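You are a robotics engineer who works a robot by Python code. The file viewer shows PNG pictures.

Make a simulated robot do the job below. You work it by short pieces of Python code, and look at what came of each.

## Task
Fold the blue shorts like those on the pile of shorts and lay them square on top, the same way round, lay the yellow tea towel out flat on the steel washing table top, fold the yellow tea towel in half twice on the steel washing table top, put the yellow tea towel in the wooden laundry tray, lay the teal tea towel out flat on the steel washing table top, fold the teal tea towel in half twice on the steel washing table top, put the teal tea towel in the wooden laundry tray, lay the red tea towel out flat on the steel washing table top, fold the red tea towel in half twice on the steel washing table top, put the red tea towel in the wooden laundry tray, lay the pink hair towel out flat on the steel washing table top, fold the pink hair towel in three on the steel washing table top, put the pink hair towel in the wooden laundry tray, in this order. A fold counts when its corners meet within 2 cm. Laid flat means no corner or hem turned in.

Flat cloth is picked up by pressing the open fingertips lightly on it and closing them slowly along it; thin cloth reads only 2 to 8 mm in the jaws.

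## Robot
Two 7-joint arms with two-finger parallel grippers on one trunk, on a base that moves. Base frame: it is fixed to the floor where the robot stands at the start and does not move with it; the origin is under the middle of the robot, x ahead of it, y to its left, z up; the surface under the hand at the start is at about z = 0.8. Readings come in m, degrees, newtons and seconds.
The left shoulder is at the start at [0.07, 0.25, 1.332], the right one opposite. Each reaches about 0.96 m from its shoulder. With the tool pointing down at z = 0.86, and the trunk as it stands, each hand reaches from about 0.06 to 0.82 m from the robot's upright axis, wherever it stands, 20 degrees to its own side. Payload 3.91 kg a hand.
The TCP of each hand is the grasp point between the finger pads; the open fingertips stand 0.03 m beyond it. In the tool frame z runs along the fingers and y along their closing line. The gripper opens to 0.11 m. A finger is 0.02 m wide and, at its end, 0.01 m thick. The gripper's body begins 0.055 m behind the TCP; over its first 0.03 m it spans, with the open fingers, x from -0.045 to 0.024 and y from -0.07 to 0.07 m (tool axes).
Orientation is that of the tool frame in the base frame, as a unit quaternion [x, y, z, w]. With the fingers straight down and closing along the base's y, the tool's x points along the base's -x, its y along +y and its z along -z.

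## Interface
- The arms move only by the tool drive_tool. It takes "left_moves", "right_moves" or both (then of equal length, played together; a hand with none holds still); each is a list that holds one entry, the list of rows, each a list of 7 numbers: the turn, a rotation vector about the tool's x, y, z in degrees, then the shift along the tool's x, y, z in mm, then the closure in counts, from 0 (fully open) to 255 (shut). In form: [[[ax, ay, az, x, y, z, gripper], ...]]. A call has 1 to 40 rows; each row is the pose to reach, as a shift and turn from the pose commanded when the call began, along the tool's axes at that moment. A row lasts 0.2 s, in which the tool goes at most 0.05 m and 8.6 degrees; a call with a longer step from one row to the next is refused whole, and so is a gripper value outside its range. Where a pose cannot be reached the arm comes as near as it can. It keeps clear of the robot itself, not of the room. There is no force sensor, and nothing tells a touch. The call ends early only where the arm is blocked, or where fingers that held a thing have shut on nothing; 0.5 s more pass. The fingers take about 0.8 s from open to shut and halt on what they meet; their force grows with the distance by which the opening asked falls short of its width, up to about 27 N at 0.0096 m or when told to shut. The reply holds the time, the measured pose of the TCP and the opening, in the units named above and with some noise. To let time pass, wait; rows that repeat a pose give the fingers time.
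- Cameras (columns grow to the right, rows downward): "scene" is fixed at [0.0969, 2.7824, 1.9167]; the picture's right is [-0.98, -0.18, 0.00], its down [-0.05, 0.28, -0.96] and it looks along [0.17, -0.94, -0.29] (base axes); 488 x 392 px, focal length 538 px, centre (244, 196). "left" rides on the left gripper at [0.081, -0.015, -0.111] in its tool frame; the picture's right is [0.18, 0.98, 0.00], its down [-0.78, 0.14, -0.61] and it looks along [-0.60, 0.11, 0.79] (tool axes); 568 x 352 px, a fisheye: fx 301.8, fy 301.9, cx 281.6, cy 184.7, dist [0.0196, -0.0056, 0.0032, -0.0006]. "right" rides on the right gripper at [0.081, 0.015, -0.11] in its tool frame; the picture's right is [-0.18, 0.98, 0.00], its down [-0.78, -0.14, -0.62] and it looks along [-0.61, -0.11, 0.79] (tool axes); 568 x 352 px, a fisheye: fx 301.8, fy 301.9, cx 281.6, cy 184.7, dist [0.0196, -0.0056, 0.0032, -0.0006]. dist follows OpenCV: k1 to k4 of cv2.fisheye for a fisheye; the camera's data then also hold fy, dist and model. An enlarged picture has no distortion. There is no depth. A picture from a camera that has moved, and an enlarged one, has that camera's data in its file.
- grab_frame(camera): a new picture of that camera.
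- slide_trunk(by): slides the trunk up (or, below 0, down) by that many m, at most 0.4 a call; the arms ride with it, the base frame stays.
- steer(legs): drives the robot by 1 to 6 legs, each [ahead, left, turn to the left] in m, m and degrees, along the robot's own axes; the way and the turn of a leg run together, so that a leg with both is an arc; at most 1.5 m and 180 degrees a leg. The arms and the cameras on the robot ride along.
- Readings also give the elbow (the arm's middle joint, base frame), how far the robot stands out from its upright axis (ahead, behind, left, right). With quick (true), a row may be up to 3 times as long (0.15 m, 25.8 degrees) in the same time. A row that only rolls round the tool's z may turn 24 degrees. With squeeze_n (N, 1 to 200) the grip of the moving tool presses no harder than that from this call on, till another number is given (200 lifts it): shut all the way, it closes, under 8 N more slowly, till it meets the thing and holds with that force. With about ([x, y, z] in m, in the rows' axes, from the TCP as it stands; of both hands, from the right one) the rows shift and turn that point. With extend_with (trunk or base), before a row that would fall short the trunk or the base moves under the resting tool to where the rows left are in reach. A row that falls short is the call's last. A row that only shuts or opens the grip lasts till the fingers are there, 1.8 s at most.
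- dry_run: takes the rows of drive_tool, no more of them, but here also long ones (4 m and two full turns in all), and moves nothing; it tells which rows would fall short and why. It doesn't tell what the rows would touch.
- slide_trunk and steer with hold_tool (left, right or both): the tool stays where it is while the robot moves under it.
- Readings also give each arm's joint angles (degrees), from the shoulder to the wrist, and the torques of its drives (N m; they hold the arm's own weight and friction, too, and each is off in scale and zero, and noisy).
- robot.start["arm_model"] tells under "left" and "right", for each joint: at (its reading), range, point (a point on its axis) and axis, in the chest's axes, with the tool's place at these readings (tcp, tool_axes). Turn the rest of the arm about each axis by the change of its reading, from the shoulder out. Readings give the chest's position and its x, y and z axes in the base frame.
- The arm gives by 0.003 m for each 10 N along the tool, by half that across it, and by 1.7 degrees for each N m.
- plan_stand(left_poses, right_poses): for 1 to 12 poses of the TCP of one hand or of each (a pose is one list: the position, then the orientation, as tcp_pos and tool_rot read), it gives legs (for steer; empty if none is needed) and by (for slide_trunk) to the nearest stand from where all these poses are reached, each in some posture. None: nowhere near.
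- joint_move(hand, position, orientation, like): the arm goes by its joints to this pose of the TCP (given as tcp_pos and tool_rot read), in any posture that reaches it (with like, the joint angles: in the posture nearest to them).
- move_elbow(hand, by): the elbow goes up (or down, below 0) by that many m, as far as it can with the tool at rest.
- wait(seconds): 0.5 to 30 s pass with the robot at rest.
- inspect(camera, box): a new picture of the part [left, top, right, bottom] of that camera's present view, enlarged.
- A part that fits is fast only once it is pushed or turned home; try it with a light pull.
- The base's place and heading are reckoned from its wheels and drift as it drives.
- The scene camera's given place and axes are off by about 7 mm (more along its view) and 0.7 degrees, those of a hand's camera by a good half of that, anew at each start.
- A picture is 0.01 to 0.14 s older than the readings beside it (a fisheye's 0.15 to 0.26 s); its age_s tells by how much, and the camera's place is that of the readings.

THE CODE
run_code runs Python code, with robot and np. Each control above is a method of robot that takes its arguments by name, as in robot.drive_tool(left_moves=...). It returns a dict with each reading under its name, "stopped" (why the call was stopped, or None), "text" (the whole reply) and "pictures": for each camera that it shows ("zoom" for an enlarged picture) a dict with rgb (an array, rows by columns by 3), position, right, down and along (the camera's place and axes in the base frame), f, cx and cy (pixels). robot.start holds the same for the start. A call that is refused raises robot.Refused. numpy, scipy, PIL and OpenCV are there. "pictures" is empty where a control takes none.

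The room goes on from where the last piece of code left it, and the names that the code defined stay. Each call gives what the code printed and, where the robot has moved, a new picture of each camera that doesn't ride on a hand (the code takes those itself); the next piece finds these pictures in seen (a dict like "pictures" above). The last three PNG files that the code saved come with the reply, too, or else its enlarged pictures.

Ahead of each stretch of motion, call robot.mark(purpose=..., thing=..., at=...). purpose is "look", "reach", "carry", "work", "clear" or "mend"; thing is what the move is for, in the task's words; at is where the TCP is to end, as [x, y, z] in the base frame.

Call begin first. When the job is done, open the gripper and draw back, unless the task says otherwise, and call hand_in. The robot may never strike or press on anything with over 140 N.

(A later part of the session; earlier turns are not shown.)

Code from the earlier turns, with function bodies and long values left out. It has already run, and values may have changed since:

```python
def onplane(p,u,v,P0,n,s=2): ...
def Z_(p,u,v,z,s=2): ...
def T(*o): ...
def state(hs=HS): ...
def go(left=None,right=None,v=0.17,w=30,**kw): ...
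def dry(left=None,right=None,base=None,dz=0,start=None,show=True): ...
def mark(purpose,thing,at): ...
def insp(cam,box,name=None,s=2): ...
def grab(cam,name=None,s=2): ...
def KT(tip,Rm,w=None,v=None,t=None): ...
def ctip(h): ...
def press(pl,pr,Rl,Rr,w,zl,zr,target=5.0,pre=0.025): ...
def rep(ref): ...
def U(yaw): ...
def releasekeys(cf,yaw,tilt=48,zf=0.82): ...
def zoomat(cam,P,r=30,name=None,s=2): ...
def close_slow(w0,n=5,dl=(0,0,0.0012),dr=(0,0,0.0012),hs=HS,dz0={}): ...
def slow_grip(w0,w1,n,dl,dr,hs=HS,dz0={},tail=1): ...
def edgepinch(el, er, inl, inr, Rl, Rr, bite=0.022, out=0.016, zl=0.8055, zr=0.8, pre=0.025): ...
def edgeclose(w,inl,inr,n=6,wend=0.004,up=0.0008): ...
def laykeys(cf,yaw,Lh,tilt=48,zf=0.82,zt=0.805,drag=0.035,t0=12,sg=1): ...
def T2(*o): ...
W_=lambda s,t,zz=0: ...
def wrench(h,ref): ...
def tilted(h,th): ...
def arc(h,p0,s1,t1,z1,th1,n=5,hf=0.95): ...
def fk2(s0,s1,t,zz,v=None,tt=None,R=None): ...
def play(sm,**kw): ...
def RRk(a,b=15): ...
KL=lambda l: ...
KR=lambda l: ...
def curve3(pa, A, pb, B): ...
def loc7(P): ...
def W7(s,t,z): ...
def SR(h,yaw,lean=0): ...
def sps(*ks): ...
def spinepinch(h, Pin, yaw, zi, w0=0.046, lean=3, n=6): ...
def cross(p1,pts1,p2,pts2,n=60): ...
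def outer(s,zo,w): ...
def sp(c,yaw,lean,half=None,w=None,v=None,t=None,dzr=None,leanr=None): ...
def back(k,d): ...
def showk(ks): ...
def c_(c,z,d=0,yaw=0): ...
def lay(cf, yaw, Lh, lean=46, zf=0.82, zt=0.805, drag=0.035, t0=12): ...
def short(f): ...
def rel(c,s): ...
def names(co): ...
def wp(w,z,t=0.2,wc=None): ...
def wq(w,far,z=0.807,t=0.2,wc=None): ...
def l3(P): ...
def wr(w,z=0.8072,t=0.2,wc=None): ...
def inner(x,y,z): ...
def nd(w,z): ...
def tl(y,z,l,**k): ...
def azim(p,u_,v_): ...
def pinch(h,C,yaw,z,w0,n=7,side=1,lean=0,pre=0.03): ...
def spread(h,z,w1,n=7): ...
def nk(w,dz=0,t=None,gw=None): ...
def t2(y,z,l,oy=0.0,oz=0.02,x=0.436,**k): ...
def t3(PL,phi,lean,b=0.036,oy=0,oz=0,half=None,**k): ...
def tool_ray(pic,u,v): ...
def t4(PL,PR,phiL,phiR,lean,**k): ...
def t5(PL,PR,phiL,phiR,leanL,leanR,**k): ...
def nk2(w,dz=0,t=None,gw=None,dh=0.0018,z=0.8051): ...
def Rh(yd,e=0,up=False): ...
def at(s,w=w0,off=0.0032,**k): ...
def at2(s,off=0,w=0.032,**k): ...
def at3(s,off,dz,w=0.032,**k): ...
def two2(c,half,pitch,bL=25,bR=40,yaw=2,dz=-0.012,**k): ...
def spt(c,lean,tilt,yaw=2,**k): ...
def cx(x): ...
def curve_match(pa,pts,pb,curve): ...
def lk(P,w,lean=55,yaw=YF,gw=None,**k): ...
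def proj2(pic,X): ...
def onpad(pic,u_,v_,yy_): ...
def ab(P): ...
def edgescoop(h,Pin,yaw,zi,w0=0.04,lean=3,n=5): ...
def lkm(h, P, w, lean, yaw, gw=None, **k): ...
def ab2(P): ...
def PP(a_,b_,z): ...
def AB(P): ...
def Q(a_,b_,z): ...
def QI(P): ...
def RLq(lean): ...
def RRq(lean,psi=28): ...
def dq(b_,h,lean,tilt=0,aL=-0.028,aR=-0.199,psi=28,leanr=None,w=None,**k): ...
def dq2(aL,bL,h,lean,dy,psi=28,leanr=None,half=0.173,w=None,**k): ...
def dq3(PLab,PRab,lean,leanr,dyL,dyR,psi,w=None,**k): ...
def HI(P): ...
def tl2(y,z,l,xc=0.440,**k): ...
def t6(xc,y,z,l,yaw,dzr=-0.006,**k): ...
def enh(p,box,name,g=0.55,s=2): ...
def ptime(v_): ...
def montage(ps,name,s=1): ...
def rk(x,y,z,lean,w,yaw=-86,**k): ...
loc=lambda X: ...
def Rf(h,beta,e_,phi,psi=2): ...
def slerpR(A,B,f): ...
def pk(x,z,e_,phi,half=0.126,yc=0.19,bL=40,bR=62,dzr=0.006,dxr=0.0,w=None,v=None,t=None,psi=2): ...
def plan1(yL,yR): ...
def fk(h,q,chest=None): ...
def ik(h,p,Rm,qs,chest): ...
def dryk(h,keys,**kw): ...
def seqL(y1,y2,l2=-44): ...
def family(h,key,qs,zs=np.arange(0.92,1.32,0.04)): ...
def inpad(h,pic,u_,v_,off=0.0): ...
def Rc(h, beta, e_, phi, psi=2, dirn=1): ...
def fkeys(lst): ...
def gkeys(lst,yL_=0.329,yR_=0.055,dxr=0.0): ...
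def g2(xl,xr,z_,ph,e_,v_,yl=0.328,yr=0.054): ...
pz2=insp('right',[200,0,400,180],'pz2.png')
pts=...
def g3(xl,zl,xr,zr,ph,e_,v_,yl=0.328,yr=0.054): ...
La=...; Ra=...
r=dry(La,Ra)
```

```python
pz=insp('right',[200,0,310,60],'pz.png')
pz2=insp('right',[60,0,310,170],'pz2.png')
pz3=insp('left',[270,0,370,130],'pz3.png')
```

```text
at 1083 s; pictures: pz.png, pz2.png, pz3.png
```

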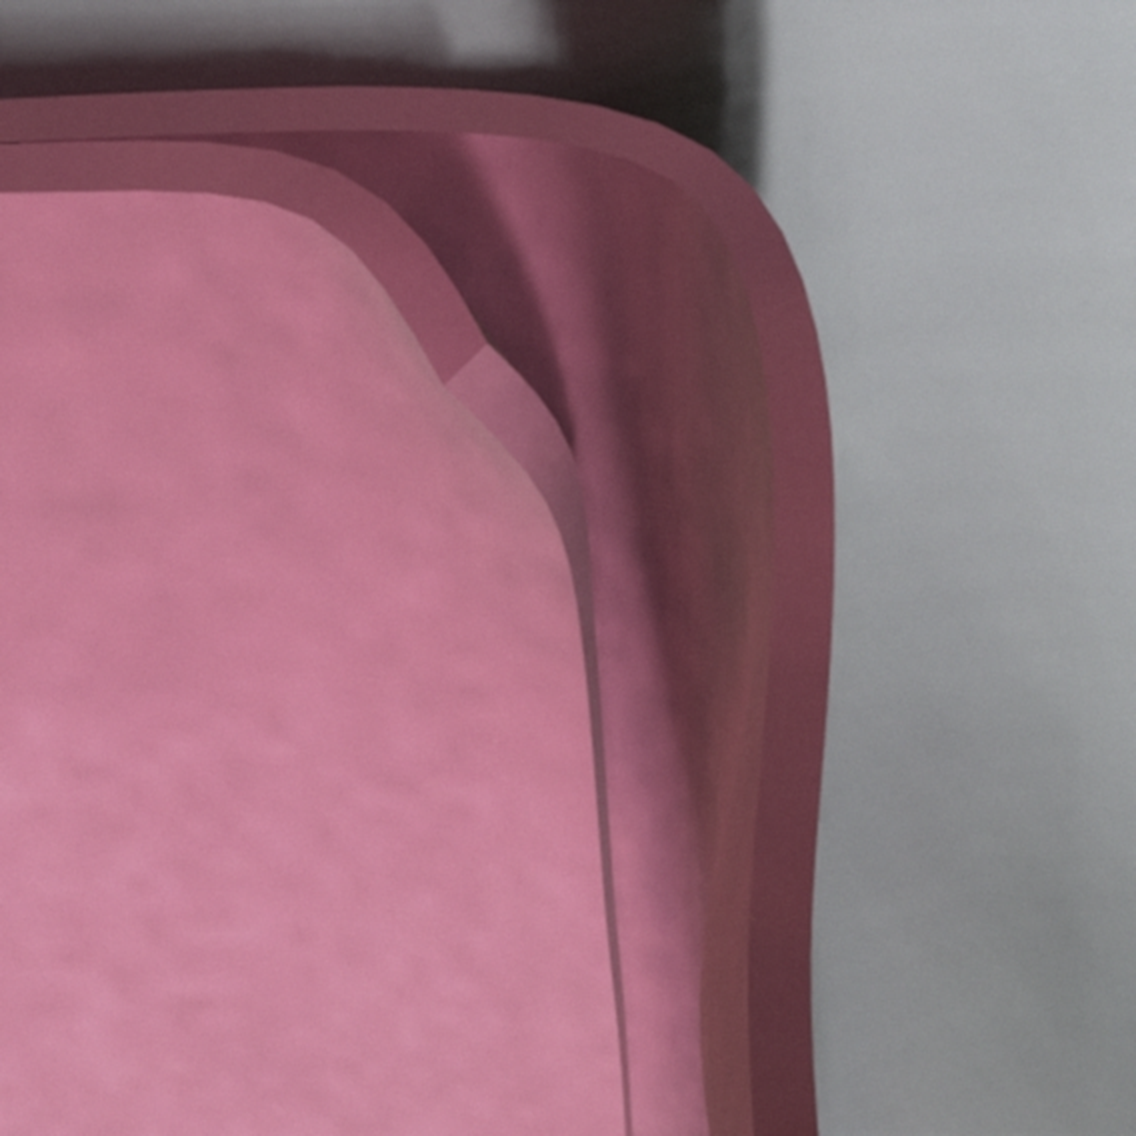

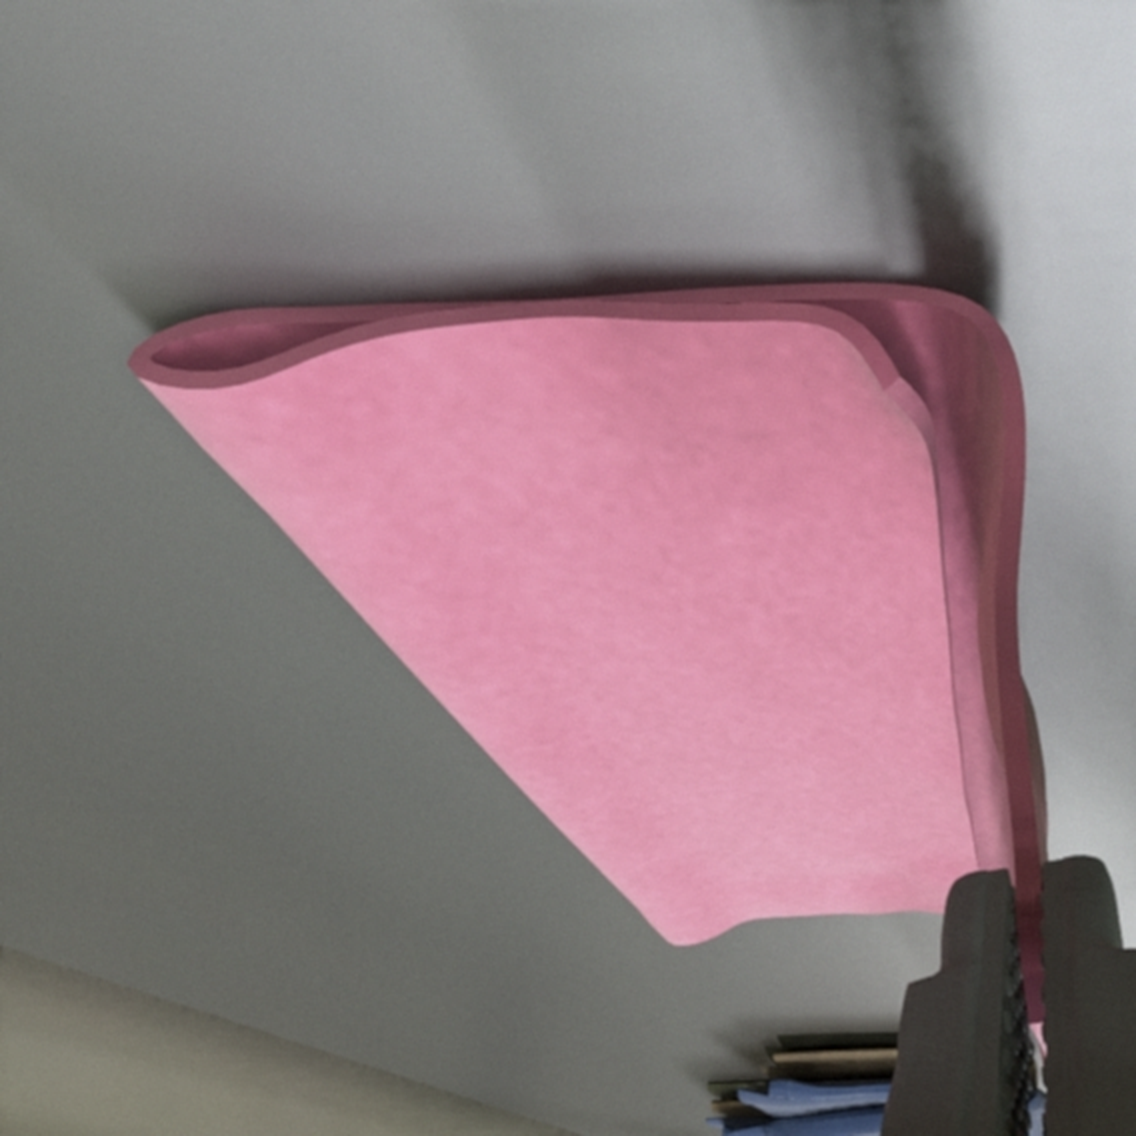

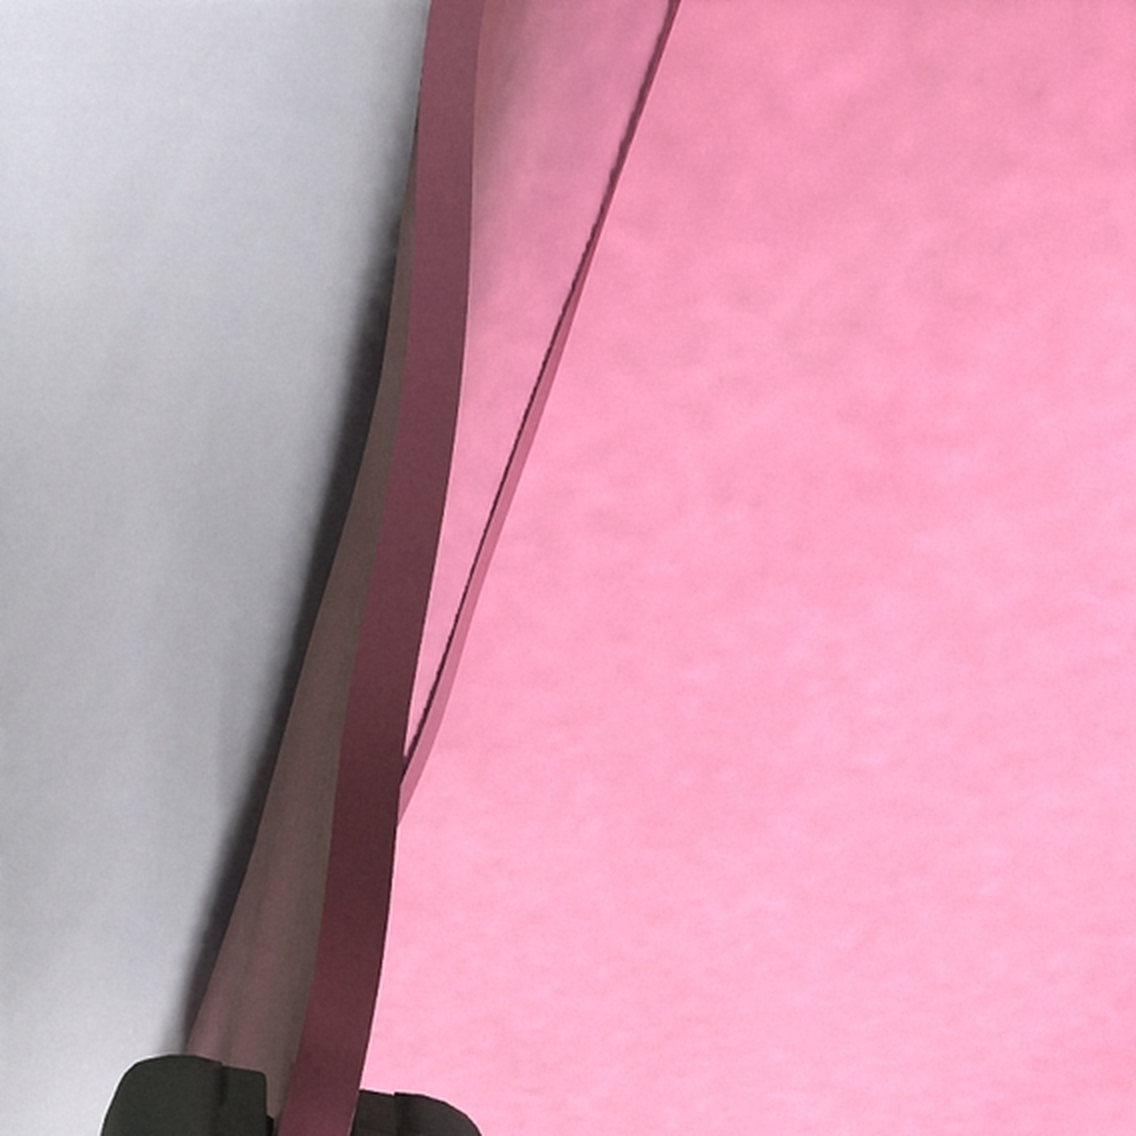

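```python
def prof(pic,pts,y0):
    P_=np.array([onplane(pic,a,b,np.array([0.5,y0,0.8]),np.array([-0.0,1,0])) for a,b in pts])
    s_=np.r_[0,np.cumsum(np.linalg.norm(np.diff(P_,axis=0),axis=1))]
    print(y0); print(np.c_[P_[:,[0,2]],s_].round(4)); return P_
pts=[(892,383),(868,343),(835,318),(790,312),(670,312),(540,309),(400,322),(310,350),(250,373),(195,379),(152,372),(140,360),(160,338),(230,317),(400,305),(640,297),(850,291),(930,296),(975,315),(1005,355),(1016,420),(1012,520),(1008,650),(1020,780),(1028,880)]
for y0 in [0.035,0.039]: prof(pz2,pts,y0)
ps=insp('scene',[219,244,263,278],'ps.png')
```

```text
0.035
[[0.4131 0.834  0.    ]
 [0.4177 0.8232 0.0117]
 [0.4243 0.8159 0.0215]
 [0.4333 0.8131 0.0309]
 [0.4576 0.8101 0.0555]
 [0.4846 0.8058 0.0827]
 [0.5137 0.8057 0.1119]
 [0.5316 0.8111 0.1306]
 [0.5433 0.8158 0.1432]
 [0.5547 0.8161 0.1546]
 [0.5644 0.813  0.1648]
 [0.5678 0.8094 0.1697]
 [0.5647 0.8038 0.1761]
 [0.5506 0.7997 0.1908]
 [0.5143 0.801  0.2271]
 [0.464  0.8052 0.2776]
 [0.4213 0.809  0.3205]
 [0.4054 0.8124 0.3368]
 [0.3967 0.8185 0.3474]
 [0.3913 0.8295 0.3596]
 [0.3899 0.8458 0.3759]
 [0.3917 0.8687 0.399 ]
 [0.3937 0.8962 0.4265]
 [0.3928 0.9215 0.4519]
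 [0.3924 0.9395 0.4698]]
0.039
[[0.4138 0.8291 0.    ]
 [0.4186 0.818  0.012 ]
 [0.4253 0.8105 0.0221]
 [0.4346 0.8076 0.0318]
 [0.4596 0.8045 0.057 ]
 [0.4873 0.8002 0.0851]
 [0.5172 0.8    0.115 ]
 [0.5357 0.8056 0.1343]
 [0.5477 0.8104 0.1472]
 [0.5595 0.8107 0.159 ]
 [0.5694 0.8076 0.1694]
 [0.5729 0.8038 0.1745]
 [0.5698 0.798  0.1811]
 [0.5553 0.7939 0.1962]
 [0.5179 0.7951 0.2335]
 [0.4662 0.7995 0.2855]
 [0.4223 0.8034 0.3296]
 [0.4059 0.8069 0.3463]
 [0.397  0.8132 0.3573]
 [0.3914 0.8245 0.3699]
 [0.39   0.8412 0.3866]
 [0.3919 0.8648 0.4103]
 [0.3938 0.8931 0.4387]
 [0.393  0.9191 0.4647]
 [0.3925 0.9376 0.4832]]
at 1083 s; pictures: ps.png
```

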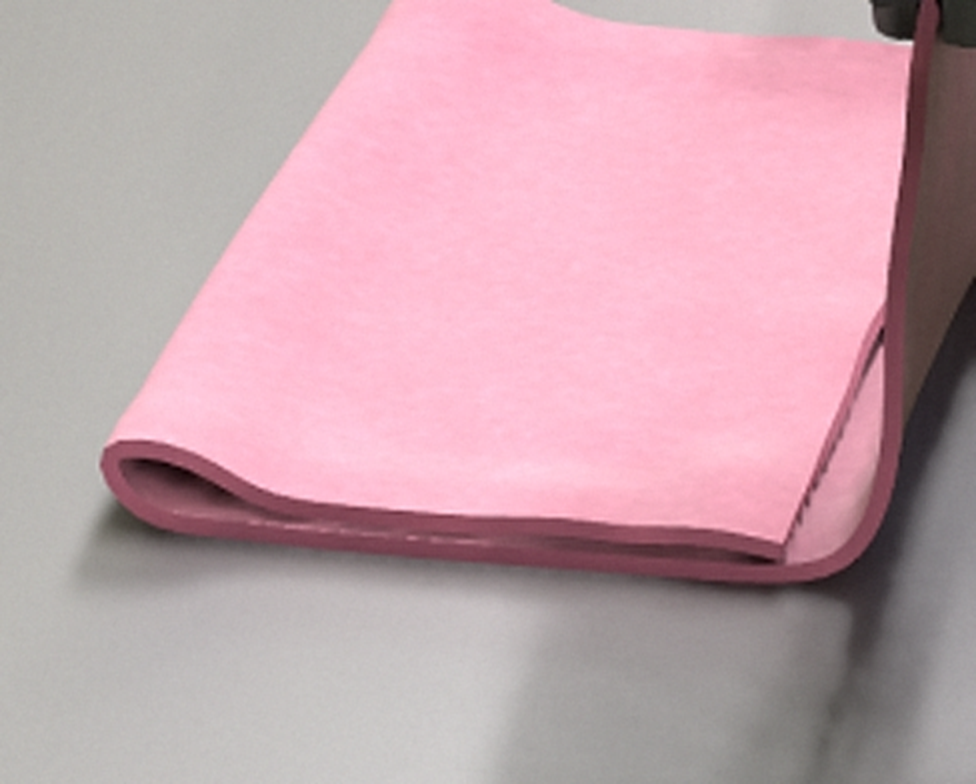

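```python
La,Ra=sps(g3(0.348,0.922,0.345,0.921,55,27,0.1),g3(0.312,0.888,0.306,0.885,28,52,0.1),g3(0.290,0.850,0.283,0.845,8,74,0.08),g3(0.283,0.826,0.277,0.811,0,84,0.05))
r=dry(La,Ra); print(r['text'][:300])
if 'every row' in r['text']:
    mark('mend','pink hair towel',[0.277,0.045,0.84])
    go(La,Ra); state()
    pl=grab('left','pl.png'); pr=grab('right','pr.png'); ps=insp('scene',[205,225,300,290],'ps.png')
```

```text
12 rows: every row is in reach
every row is in reach
left p [0.2795 0.3185 0.8561] dev mm [-0.8 -2.4  0.3] rot 0.5 w 0.0043 q [  22.   45.  -70.  139. -149.   95.  135.] elb [0.19 0.68 1.  ]
right p [0.2747 0.0421 0.842 ] dev mm [ 0.2 -0.9  1.2] rot 0.4 w 0.0051 q [ 24.  42. -76. 137.  29. -95. -42.] elb [ 0.22 -0.34  0.99]
t 1085.3 chest [0.0141, 0.158, 1.2705] base [0.0071, 0.1577, 0.7]
at 1085 s; pictures: scene, pl.png, pr.png, ps.png
```

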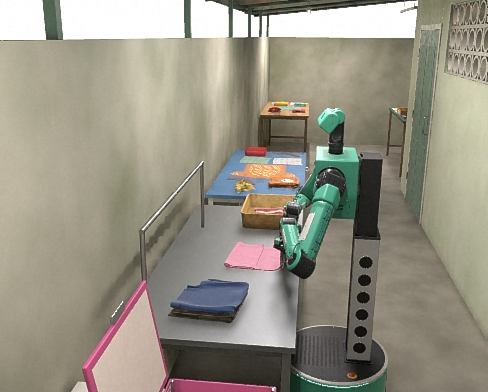

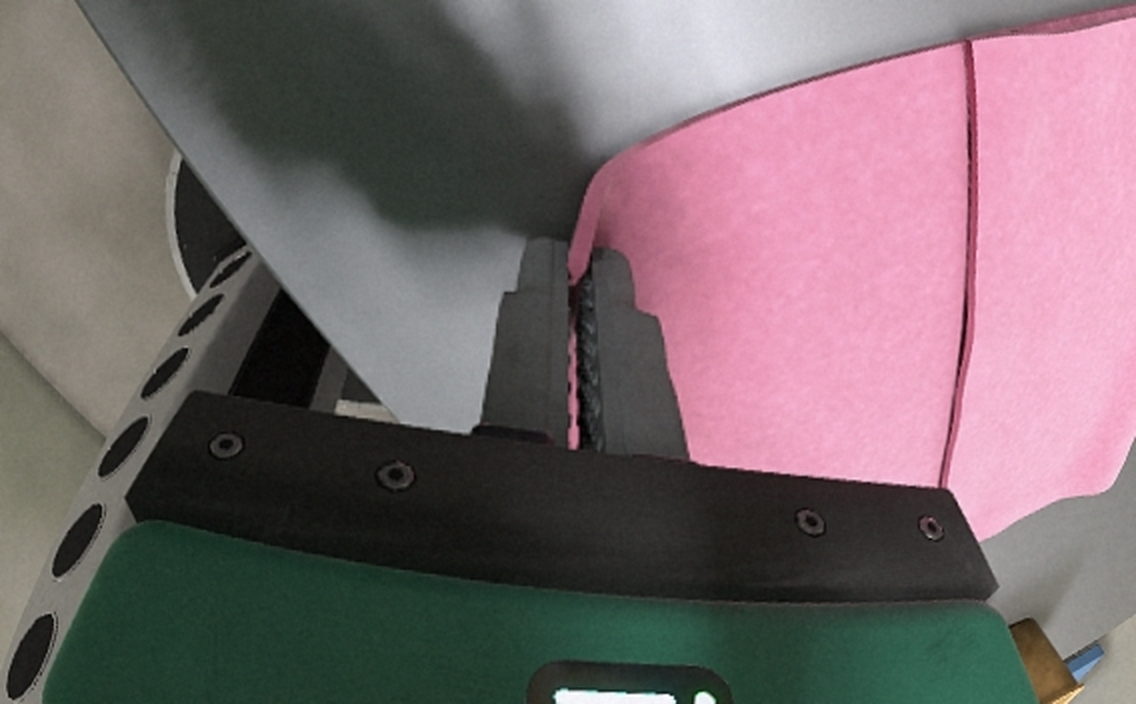

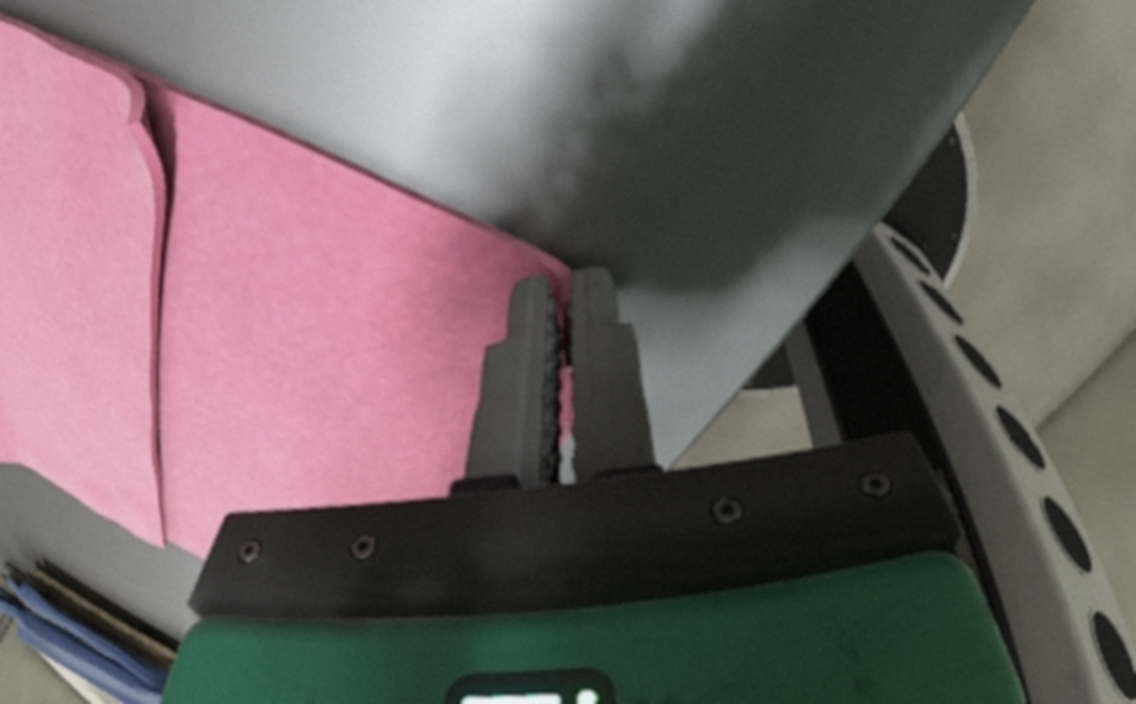

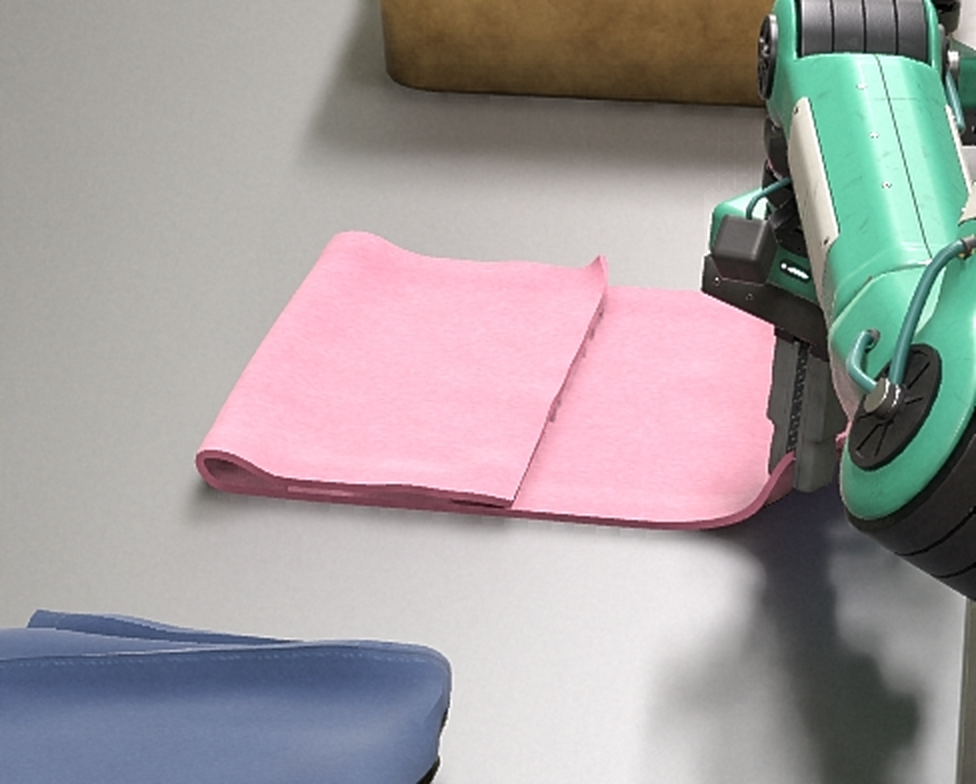

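```python
pA=insp('right',[30,15,120,105],'pA.png')
Rr=Rc('right',35,84,0,dirn=-1)
tR=ctip('right'); print(tR)
mark('mend','pink hair towel',[0.405,0.04,0.88])
Ra=[KT(tR+[0,0,0.001],Rr,w=0.02,t=0.4),KT(tR+[0,0,0.004],Rr,w=0.03,t=0.2),KT(tR+[0.004,0,0.035],Rr,w=0.03,v=0.1),KT([0.33,0.04,0.86],SR('right',42,3),w=0.03),KT([0.385,0.035,0.855],SR('right',45,0),w=0.03,v=0.12)]
r=dry(None,Ra); print(r['text'][:200])
if 'every row' in r['text']:
    go(None,Ra); state()
    pr=grab('right','pr.png'); ps=insp('scene',[205,225,300,290],'ps.png')
```

```text
[0.277  0.0449 0.811 ]
9 rows: every row is in reach
every row is in reach
left p [0.2801 0.3191 0.8562] dev mm [-0.2 -1.7  0.4] rot 0.3 w 0.0043 q [  22.   46.  -70.  139. -149.   95.  134.] elb [0.19 0.68 1.  ]
right p [0.3856 0.0341 0.8845] dev mm [ 0.6 -0.9 -0.5] rot 0.3 w 0.0308 q [  38.   39.  -68.  126.   50. -100.  -58.] elb [ 0.29 -0.33  1.02]
t 1088.5 chest [0.0147, 0.1582, 1.2706] base [0.0071, 0.1577, 0.7]
at 1089 s; pictures: scene, pA.png, pr.png, ps.png
```

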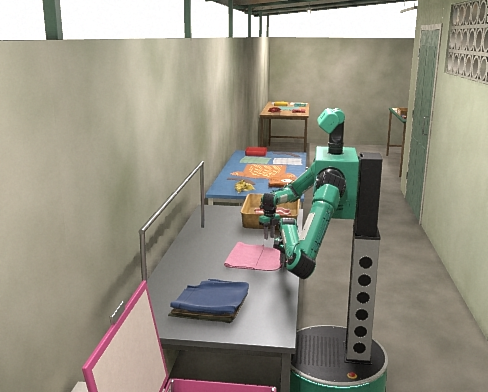

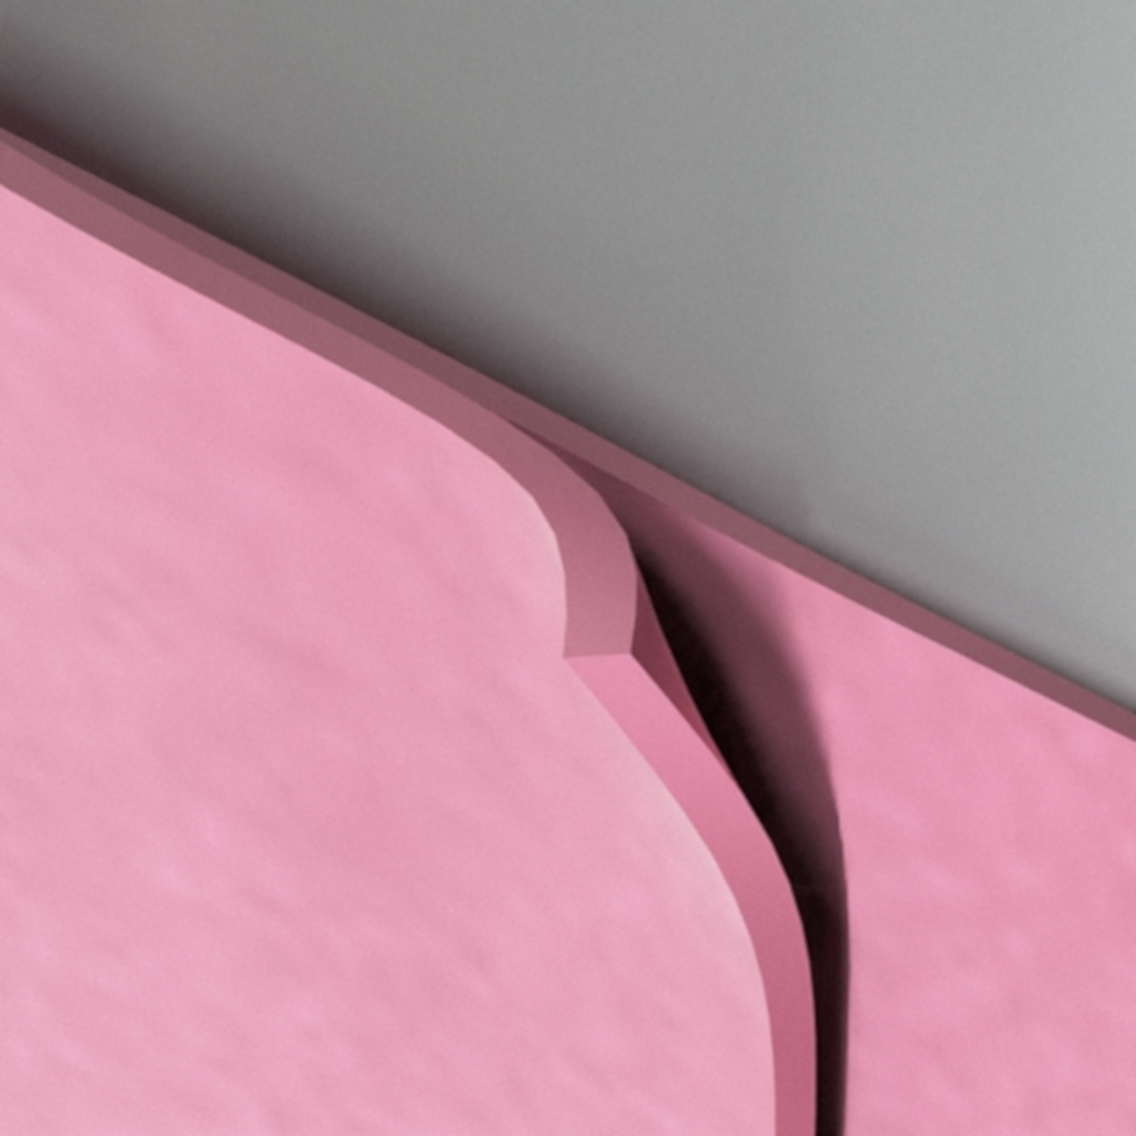

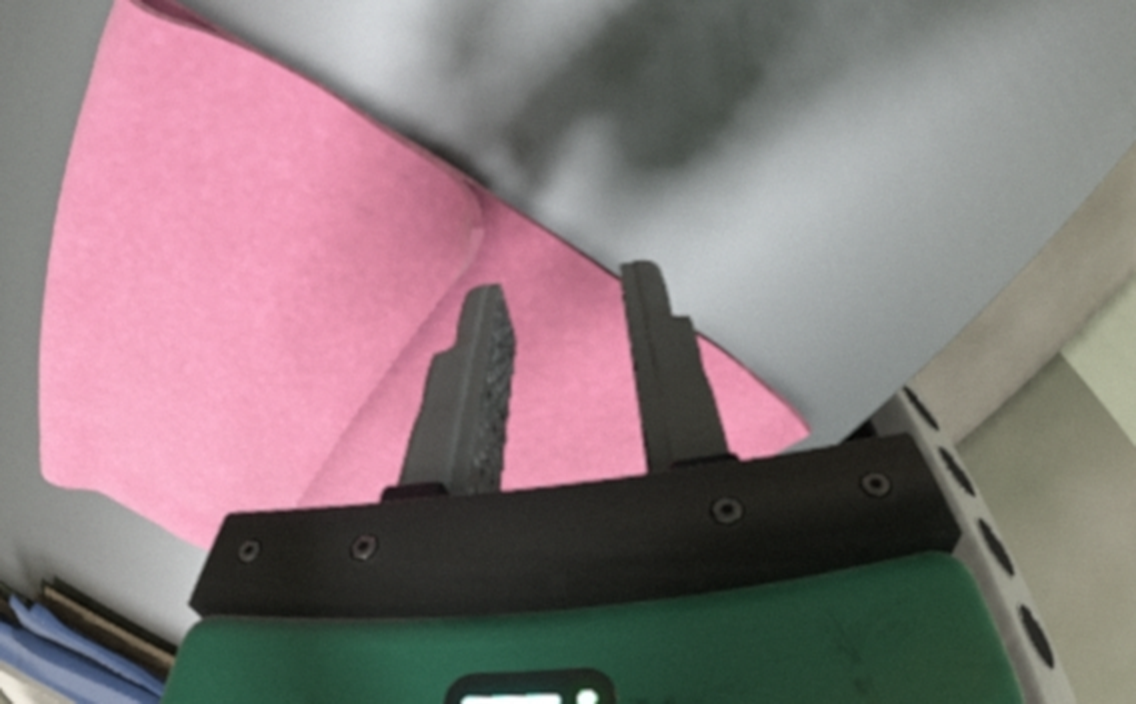

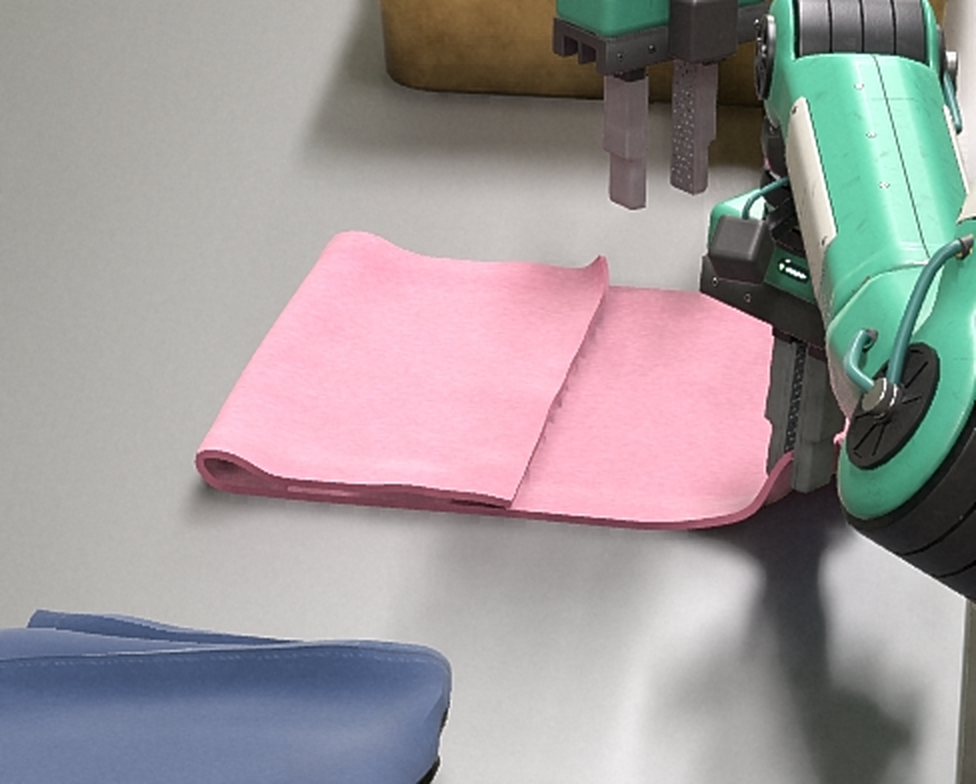

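```python
pB=insp('right',[195,70,285,160],'pB.png')
pC=insp('right',[335,150,425,240],'pC.png')
pS=insp('scene',[252,240,276,258],'pS.png')
```

```text
at 1089 s; pictures: pB.png, pC.png, pS.png
```

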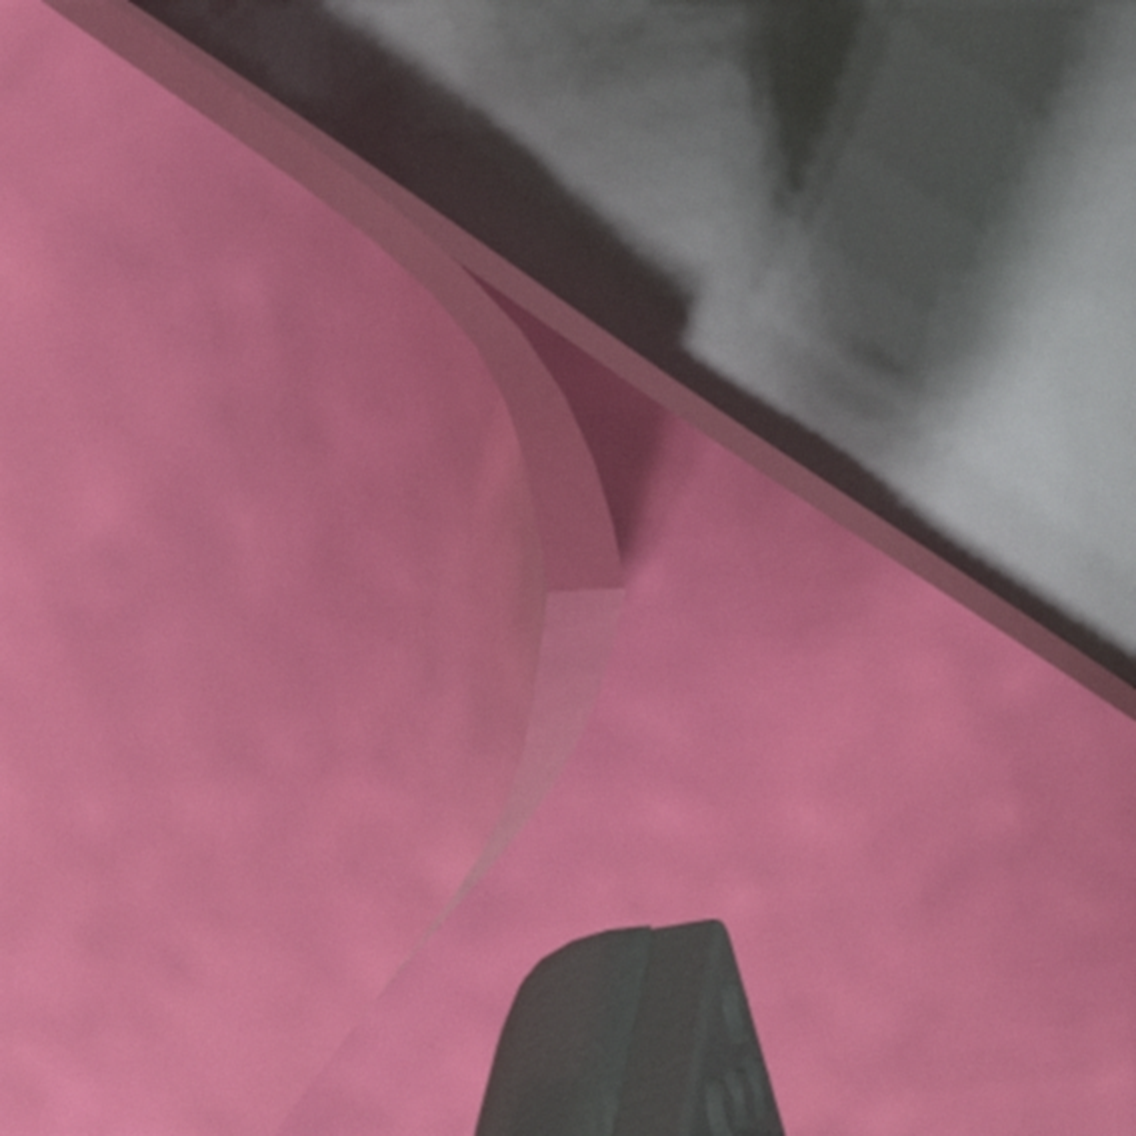

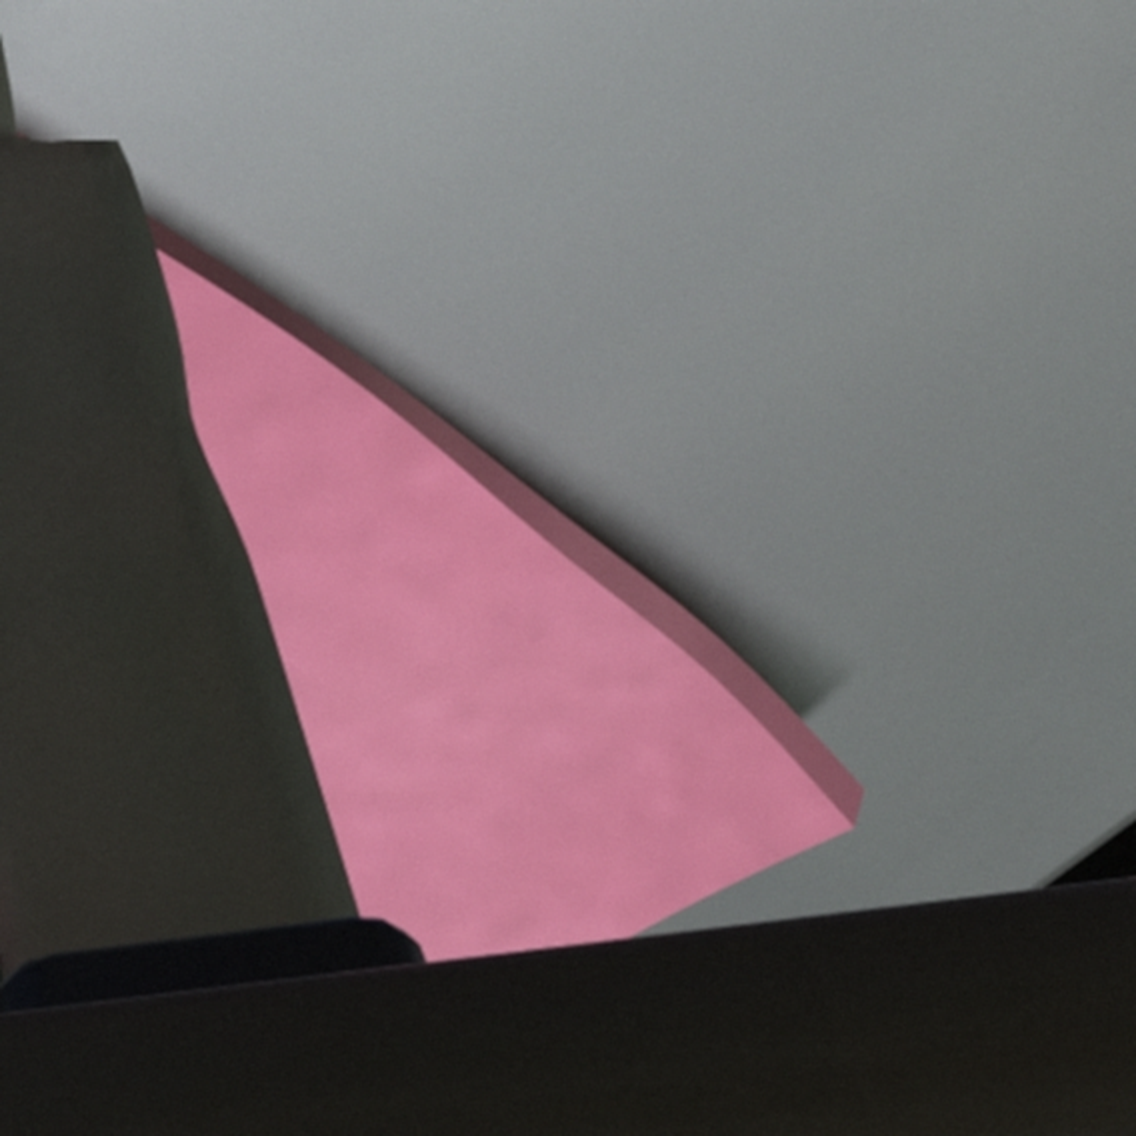

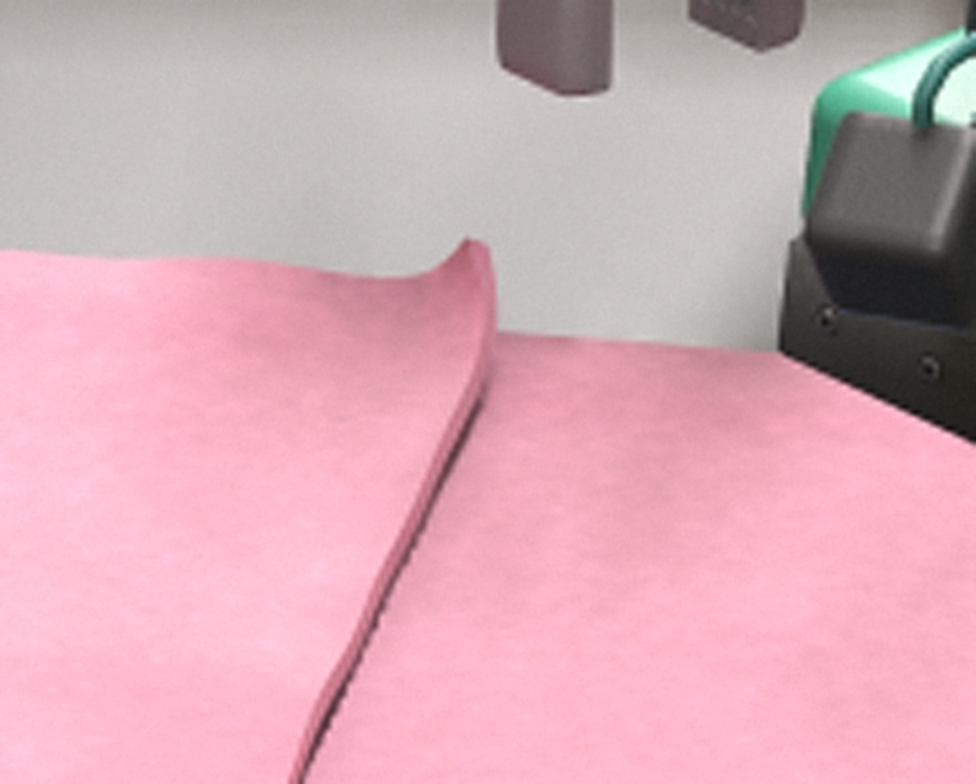

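```python
print(T((pA,565,657),(pB,548,593)))
print(T((pA,631,653),(pB,626,589)))
print('edge bottom layer', [Z_(pB,a,b,0.804).round(4) for a,b in [(670,415),(1000,630)]],[Z_(pA,a,b,0.804).round(4) for a,b in [(640,490),(1000,672)]])
print('flap edge', [Z_(pB,a,b,0.808).round(4) for a,b in [(60,15),(300,190),(380,990),(290,1110)]],[Z_(pA,a,b,0.808).round(4) for a,b in [(100,240),(400,402),(775,1100)]])
print('near corner',[Z_(pC,856,826,z_).round(4) for z_ in (0.804,0.81,0.815)],Z_(pC,160,250,0.804),Z_(pC,640,935,0.806))
```

```text
(array([0.4158, 0.0451, 0.822 ]), [0.0004, 0.0004])
(array([0.4122, 0.0433, 0.8203]), [0.0004, 0.0004])
edge bottom layer [array([0.4131, 0.0405, 0.804 ]), array([0.3901, 0.0407, 0.804 ])] [array([0.4233, 0.0389, 0.804 ]), array([0.395 , 0.0391, 0.804 ])]
flap edge [array([0.451 , 0.0384, 0.808 ]), array([0.4365, 0.0394, 0.808 ]), array([0.4095, 0.0818, 0.808 ]), array([0.41  , 0.0932, 0.808 ])] [array([0.4579, 0.0382, 0.808 ]), array([0.4377, 0.0392, 0.808 ]), array([0.4125, 0.0907, 0.808 ])]
near corner [array([0.234 , 0.0525, 0.804 ]), array([0.2403, 0.0497, 0.81  ]), array([0.2456, 0.0474, 0.815 ])] [0.318  0.0428 0.804 ] [0.2407 0.07   0.806 ]
at 1089 s; pictures: none, as the robot has not moved
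```

```python
Cc=np.array([0.4168,0.048,0.8088]); Rv=SR('right',45,0)
mark('mend','pink hair towel',list(Cc+[0,0,0.03]))
Ra=[KT(Cc+[-0.006,-0.003,0.030],Rv,w=0.03,v=0.1),KT(Cc+[0,0,0.012],Rv,w=0.03,v=0.06),KT(Cc,Rv,w=0.03,t=0.4),KT(Cc,Rv,w=0.02,t=0.2),KT(Cc,Rv,w=0.012,t=0.2),KT(Cc,Rv,w=0.0,t=0.4),KT(Cc+[0,0,0.001],Rv,w=0.0,t=0.2)]
Rov=[KT(Cc+U(45)*0.006+[0,0,0.018],SR('right',45,10),v=0.06),KT(Cc+U(45)*0.028+[0,0,0.048],SR('right',45,40),v=0.08),KT(Cc+U(45)*0.062+[0,0,0.064],SR('right',45,72),v=0.08)]
r=dry(None,Ra+Rov); print(r['text'][:300])
if 'every row' in r['text']:
    go(None,Ra); state()
    pr=insp('right',[220,70,350,200],'pr.png'); pS=insp('scene',[252,240,276,258],'pS.png')
```

```text
23 rows: every row is in reach
every row is in reach
left p [0.2803 0.3193 0.856 ] dev mm [-0.  -1.5  0.2] rot 0.3 w 0.0043 q [  22.   46.  -70.  139. -149.   95.  134.] elb [0.19 0.68 1.  ]
right p [0.4175 0.0467 0.8389] dev mm [ 0.7 -1.3 -0.9] rot 0.3 w 0.0027 q [ 38.  36. -70. 117.  48. -95. -62.] elb [ 0.3  -0.31  1.01]
t 1101.2 chest [0.0151, 0.1584, 1.2706] base [0.0071, 0.1577, 0.7]
at 1101 s; pictures: scene, pr.png, pS.png
```

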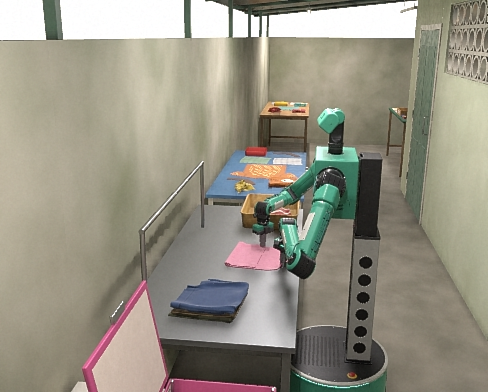

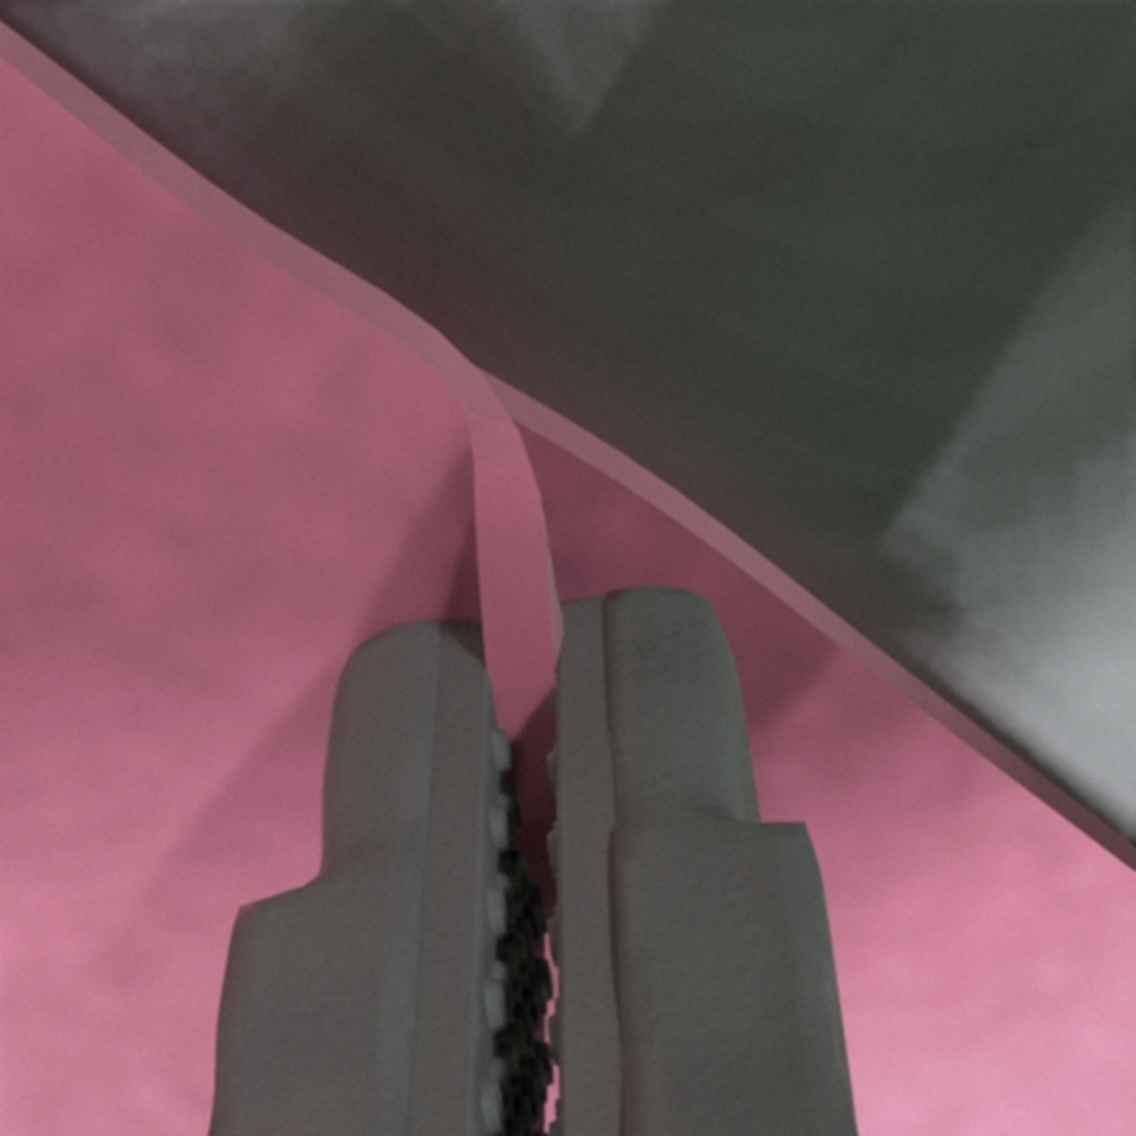

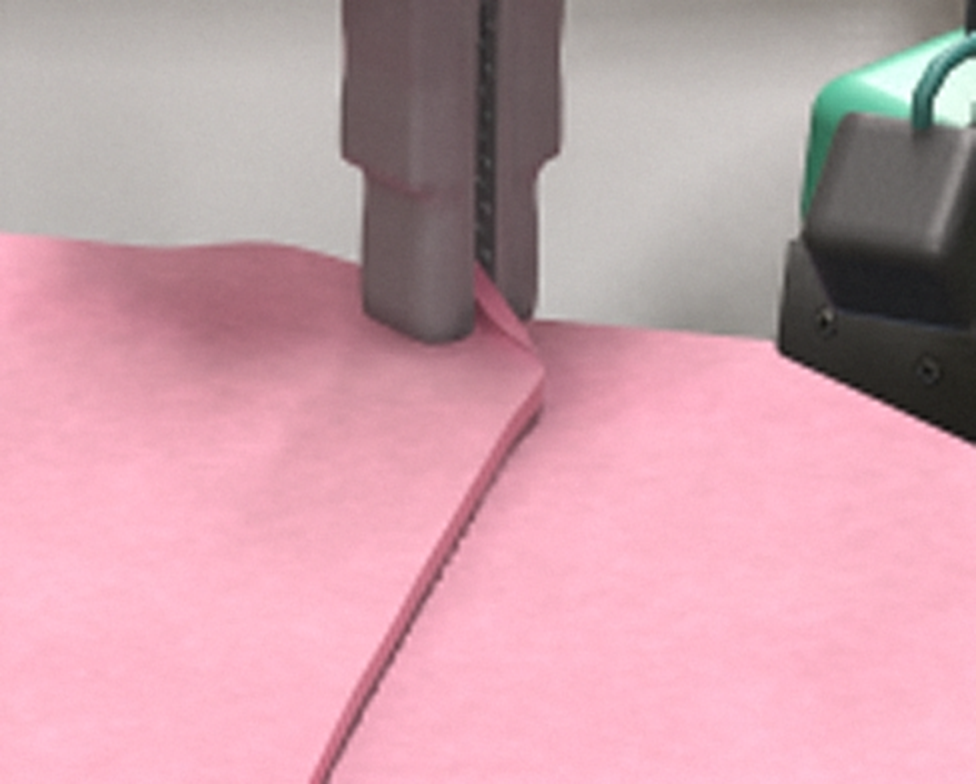

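```python
go(None,Rov); state()
pr=grab('right','pr.png'); pS=insp('scene',[232,228,280,266],'pS.png'); pB=insp('right',[200,50,350,200],'pB.png')
```

```text
left p [0.2801 0.3191 0.8562] dev mm [-0.2 -1.7  0.4] rot 0.3 w 0.0043 q [  22.   46.  -69.  139. -149.   95.  134.] elb [0.19 0.68 1.  ]
right p [0.4413 0.0702 0.8807] dev mm [ 0.8 -1.4 -1.4] rot 0.3 w 0.0027 q [  2.  45. -48. 122.  -9. -19. -49.] elb [ 0.11 -0.36  0.98]
t 1104.0 chest [0.014, 0.1579, 1.2705] base [0.0071, 0.1577, 0.7]
at 1104 s; pictures: scene, pr.png, pS.png, pB.png
```

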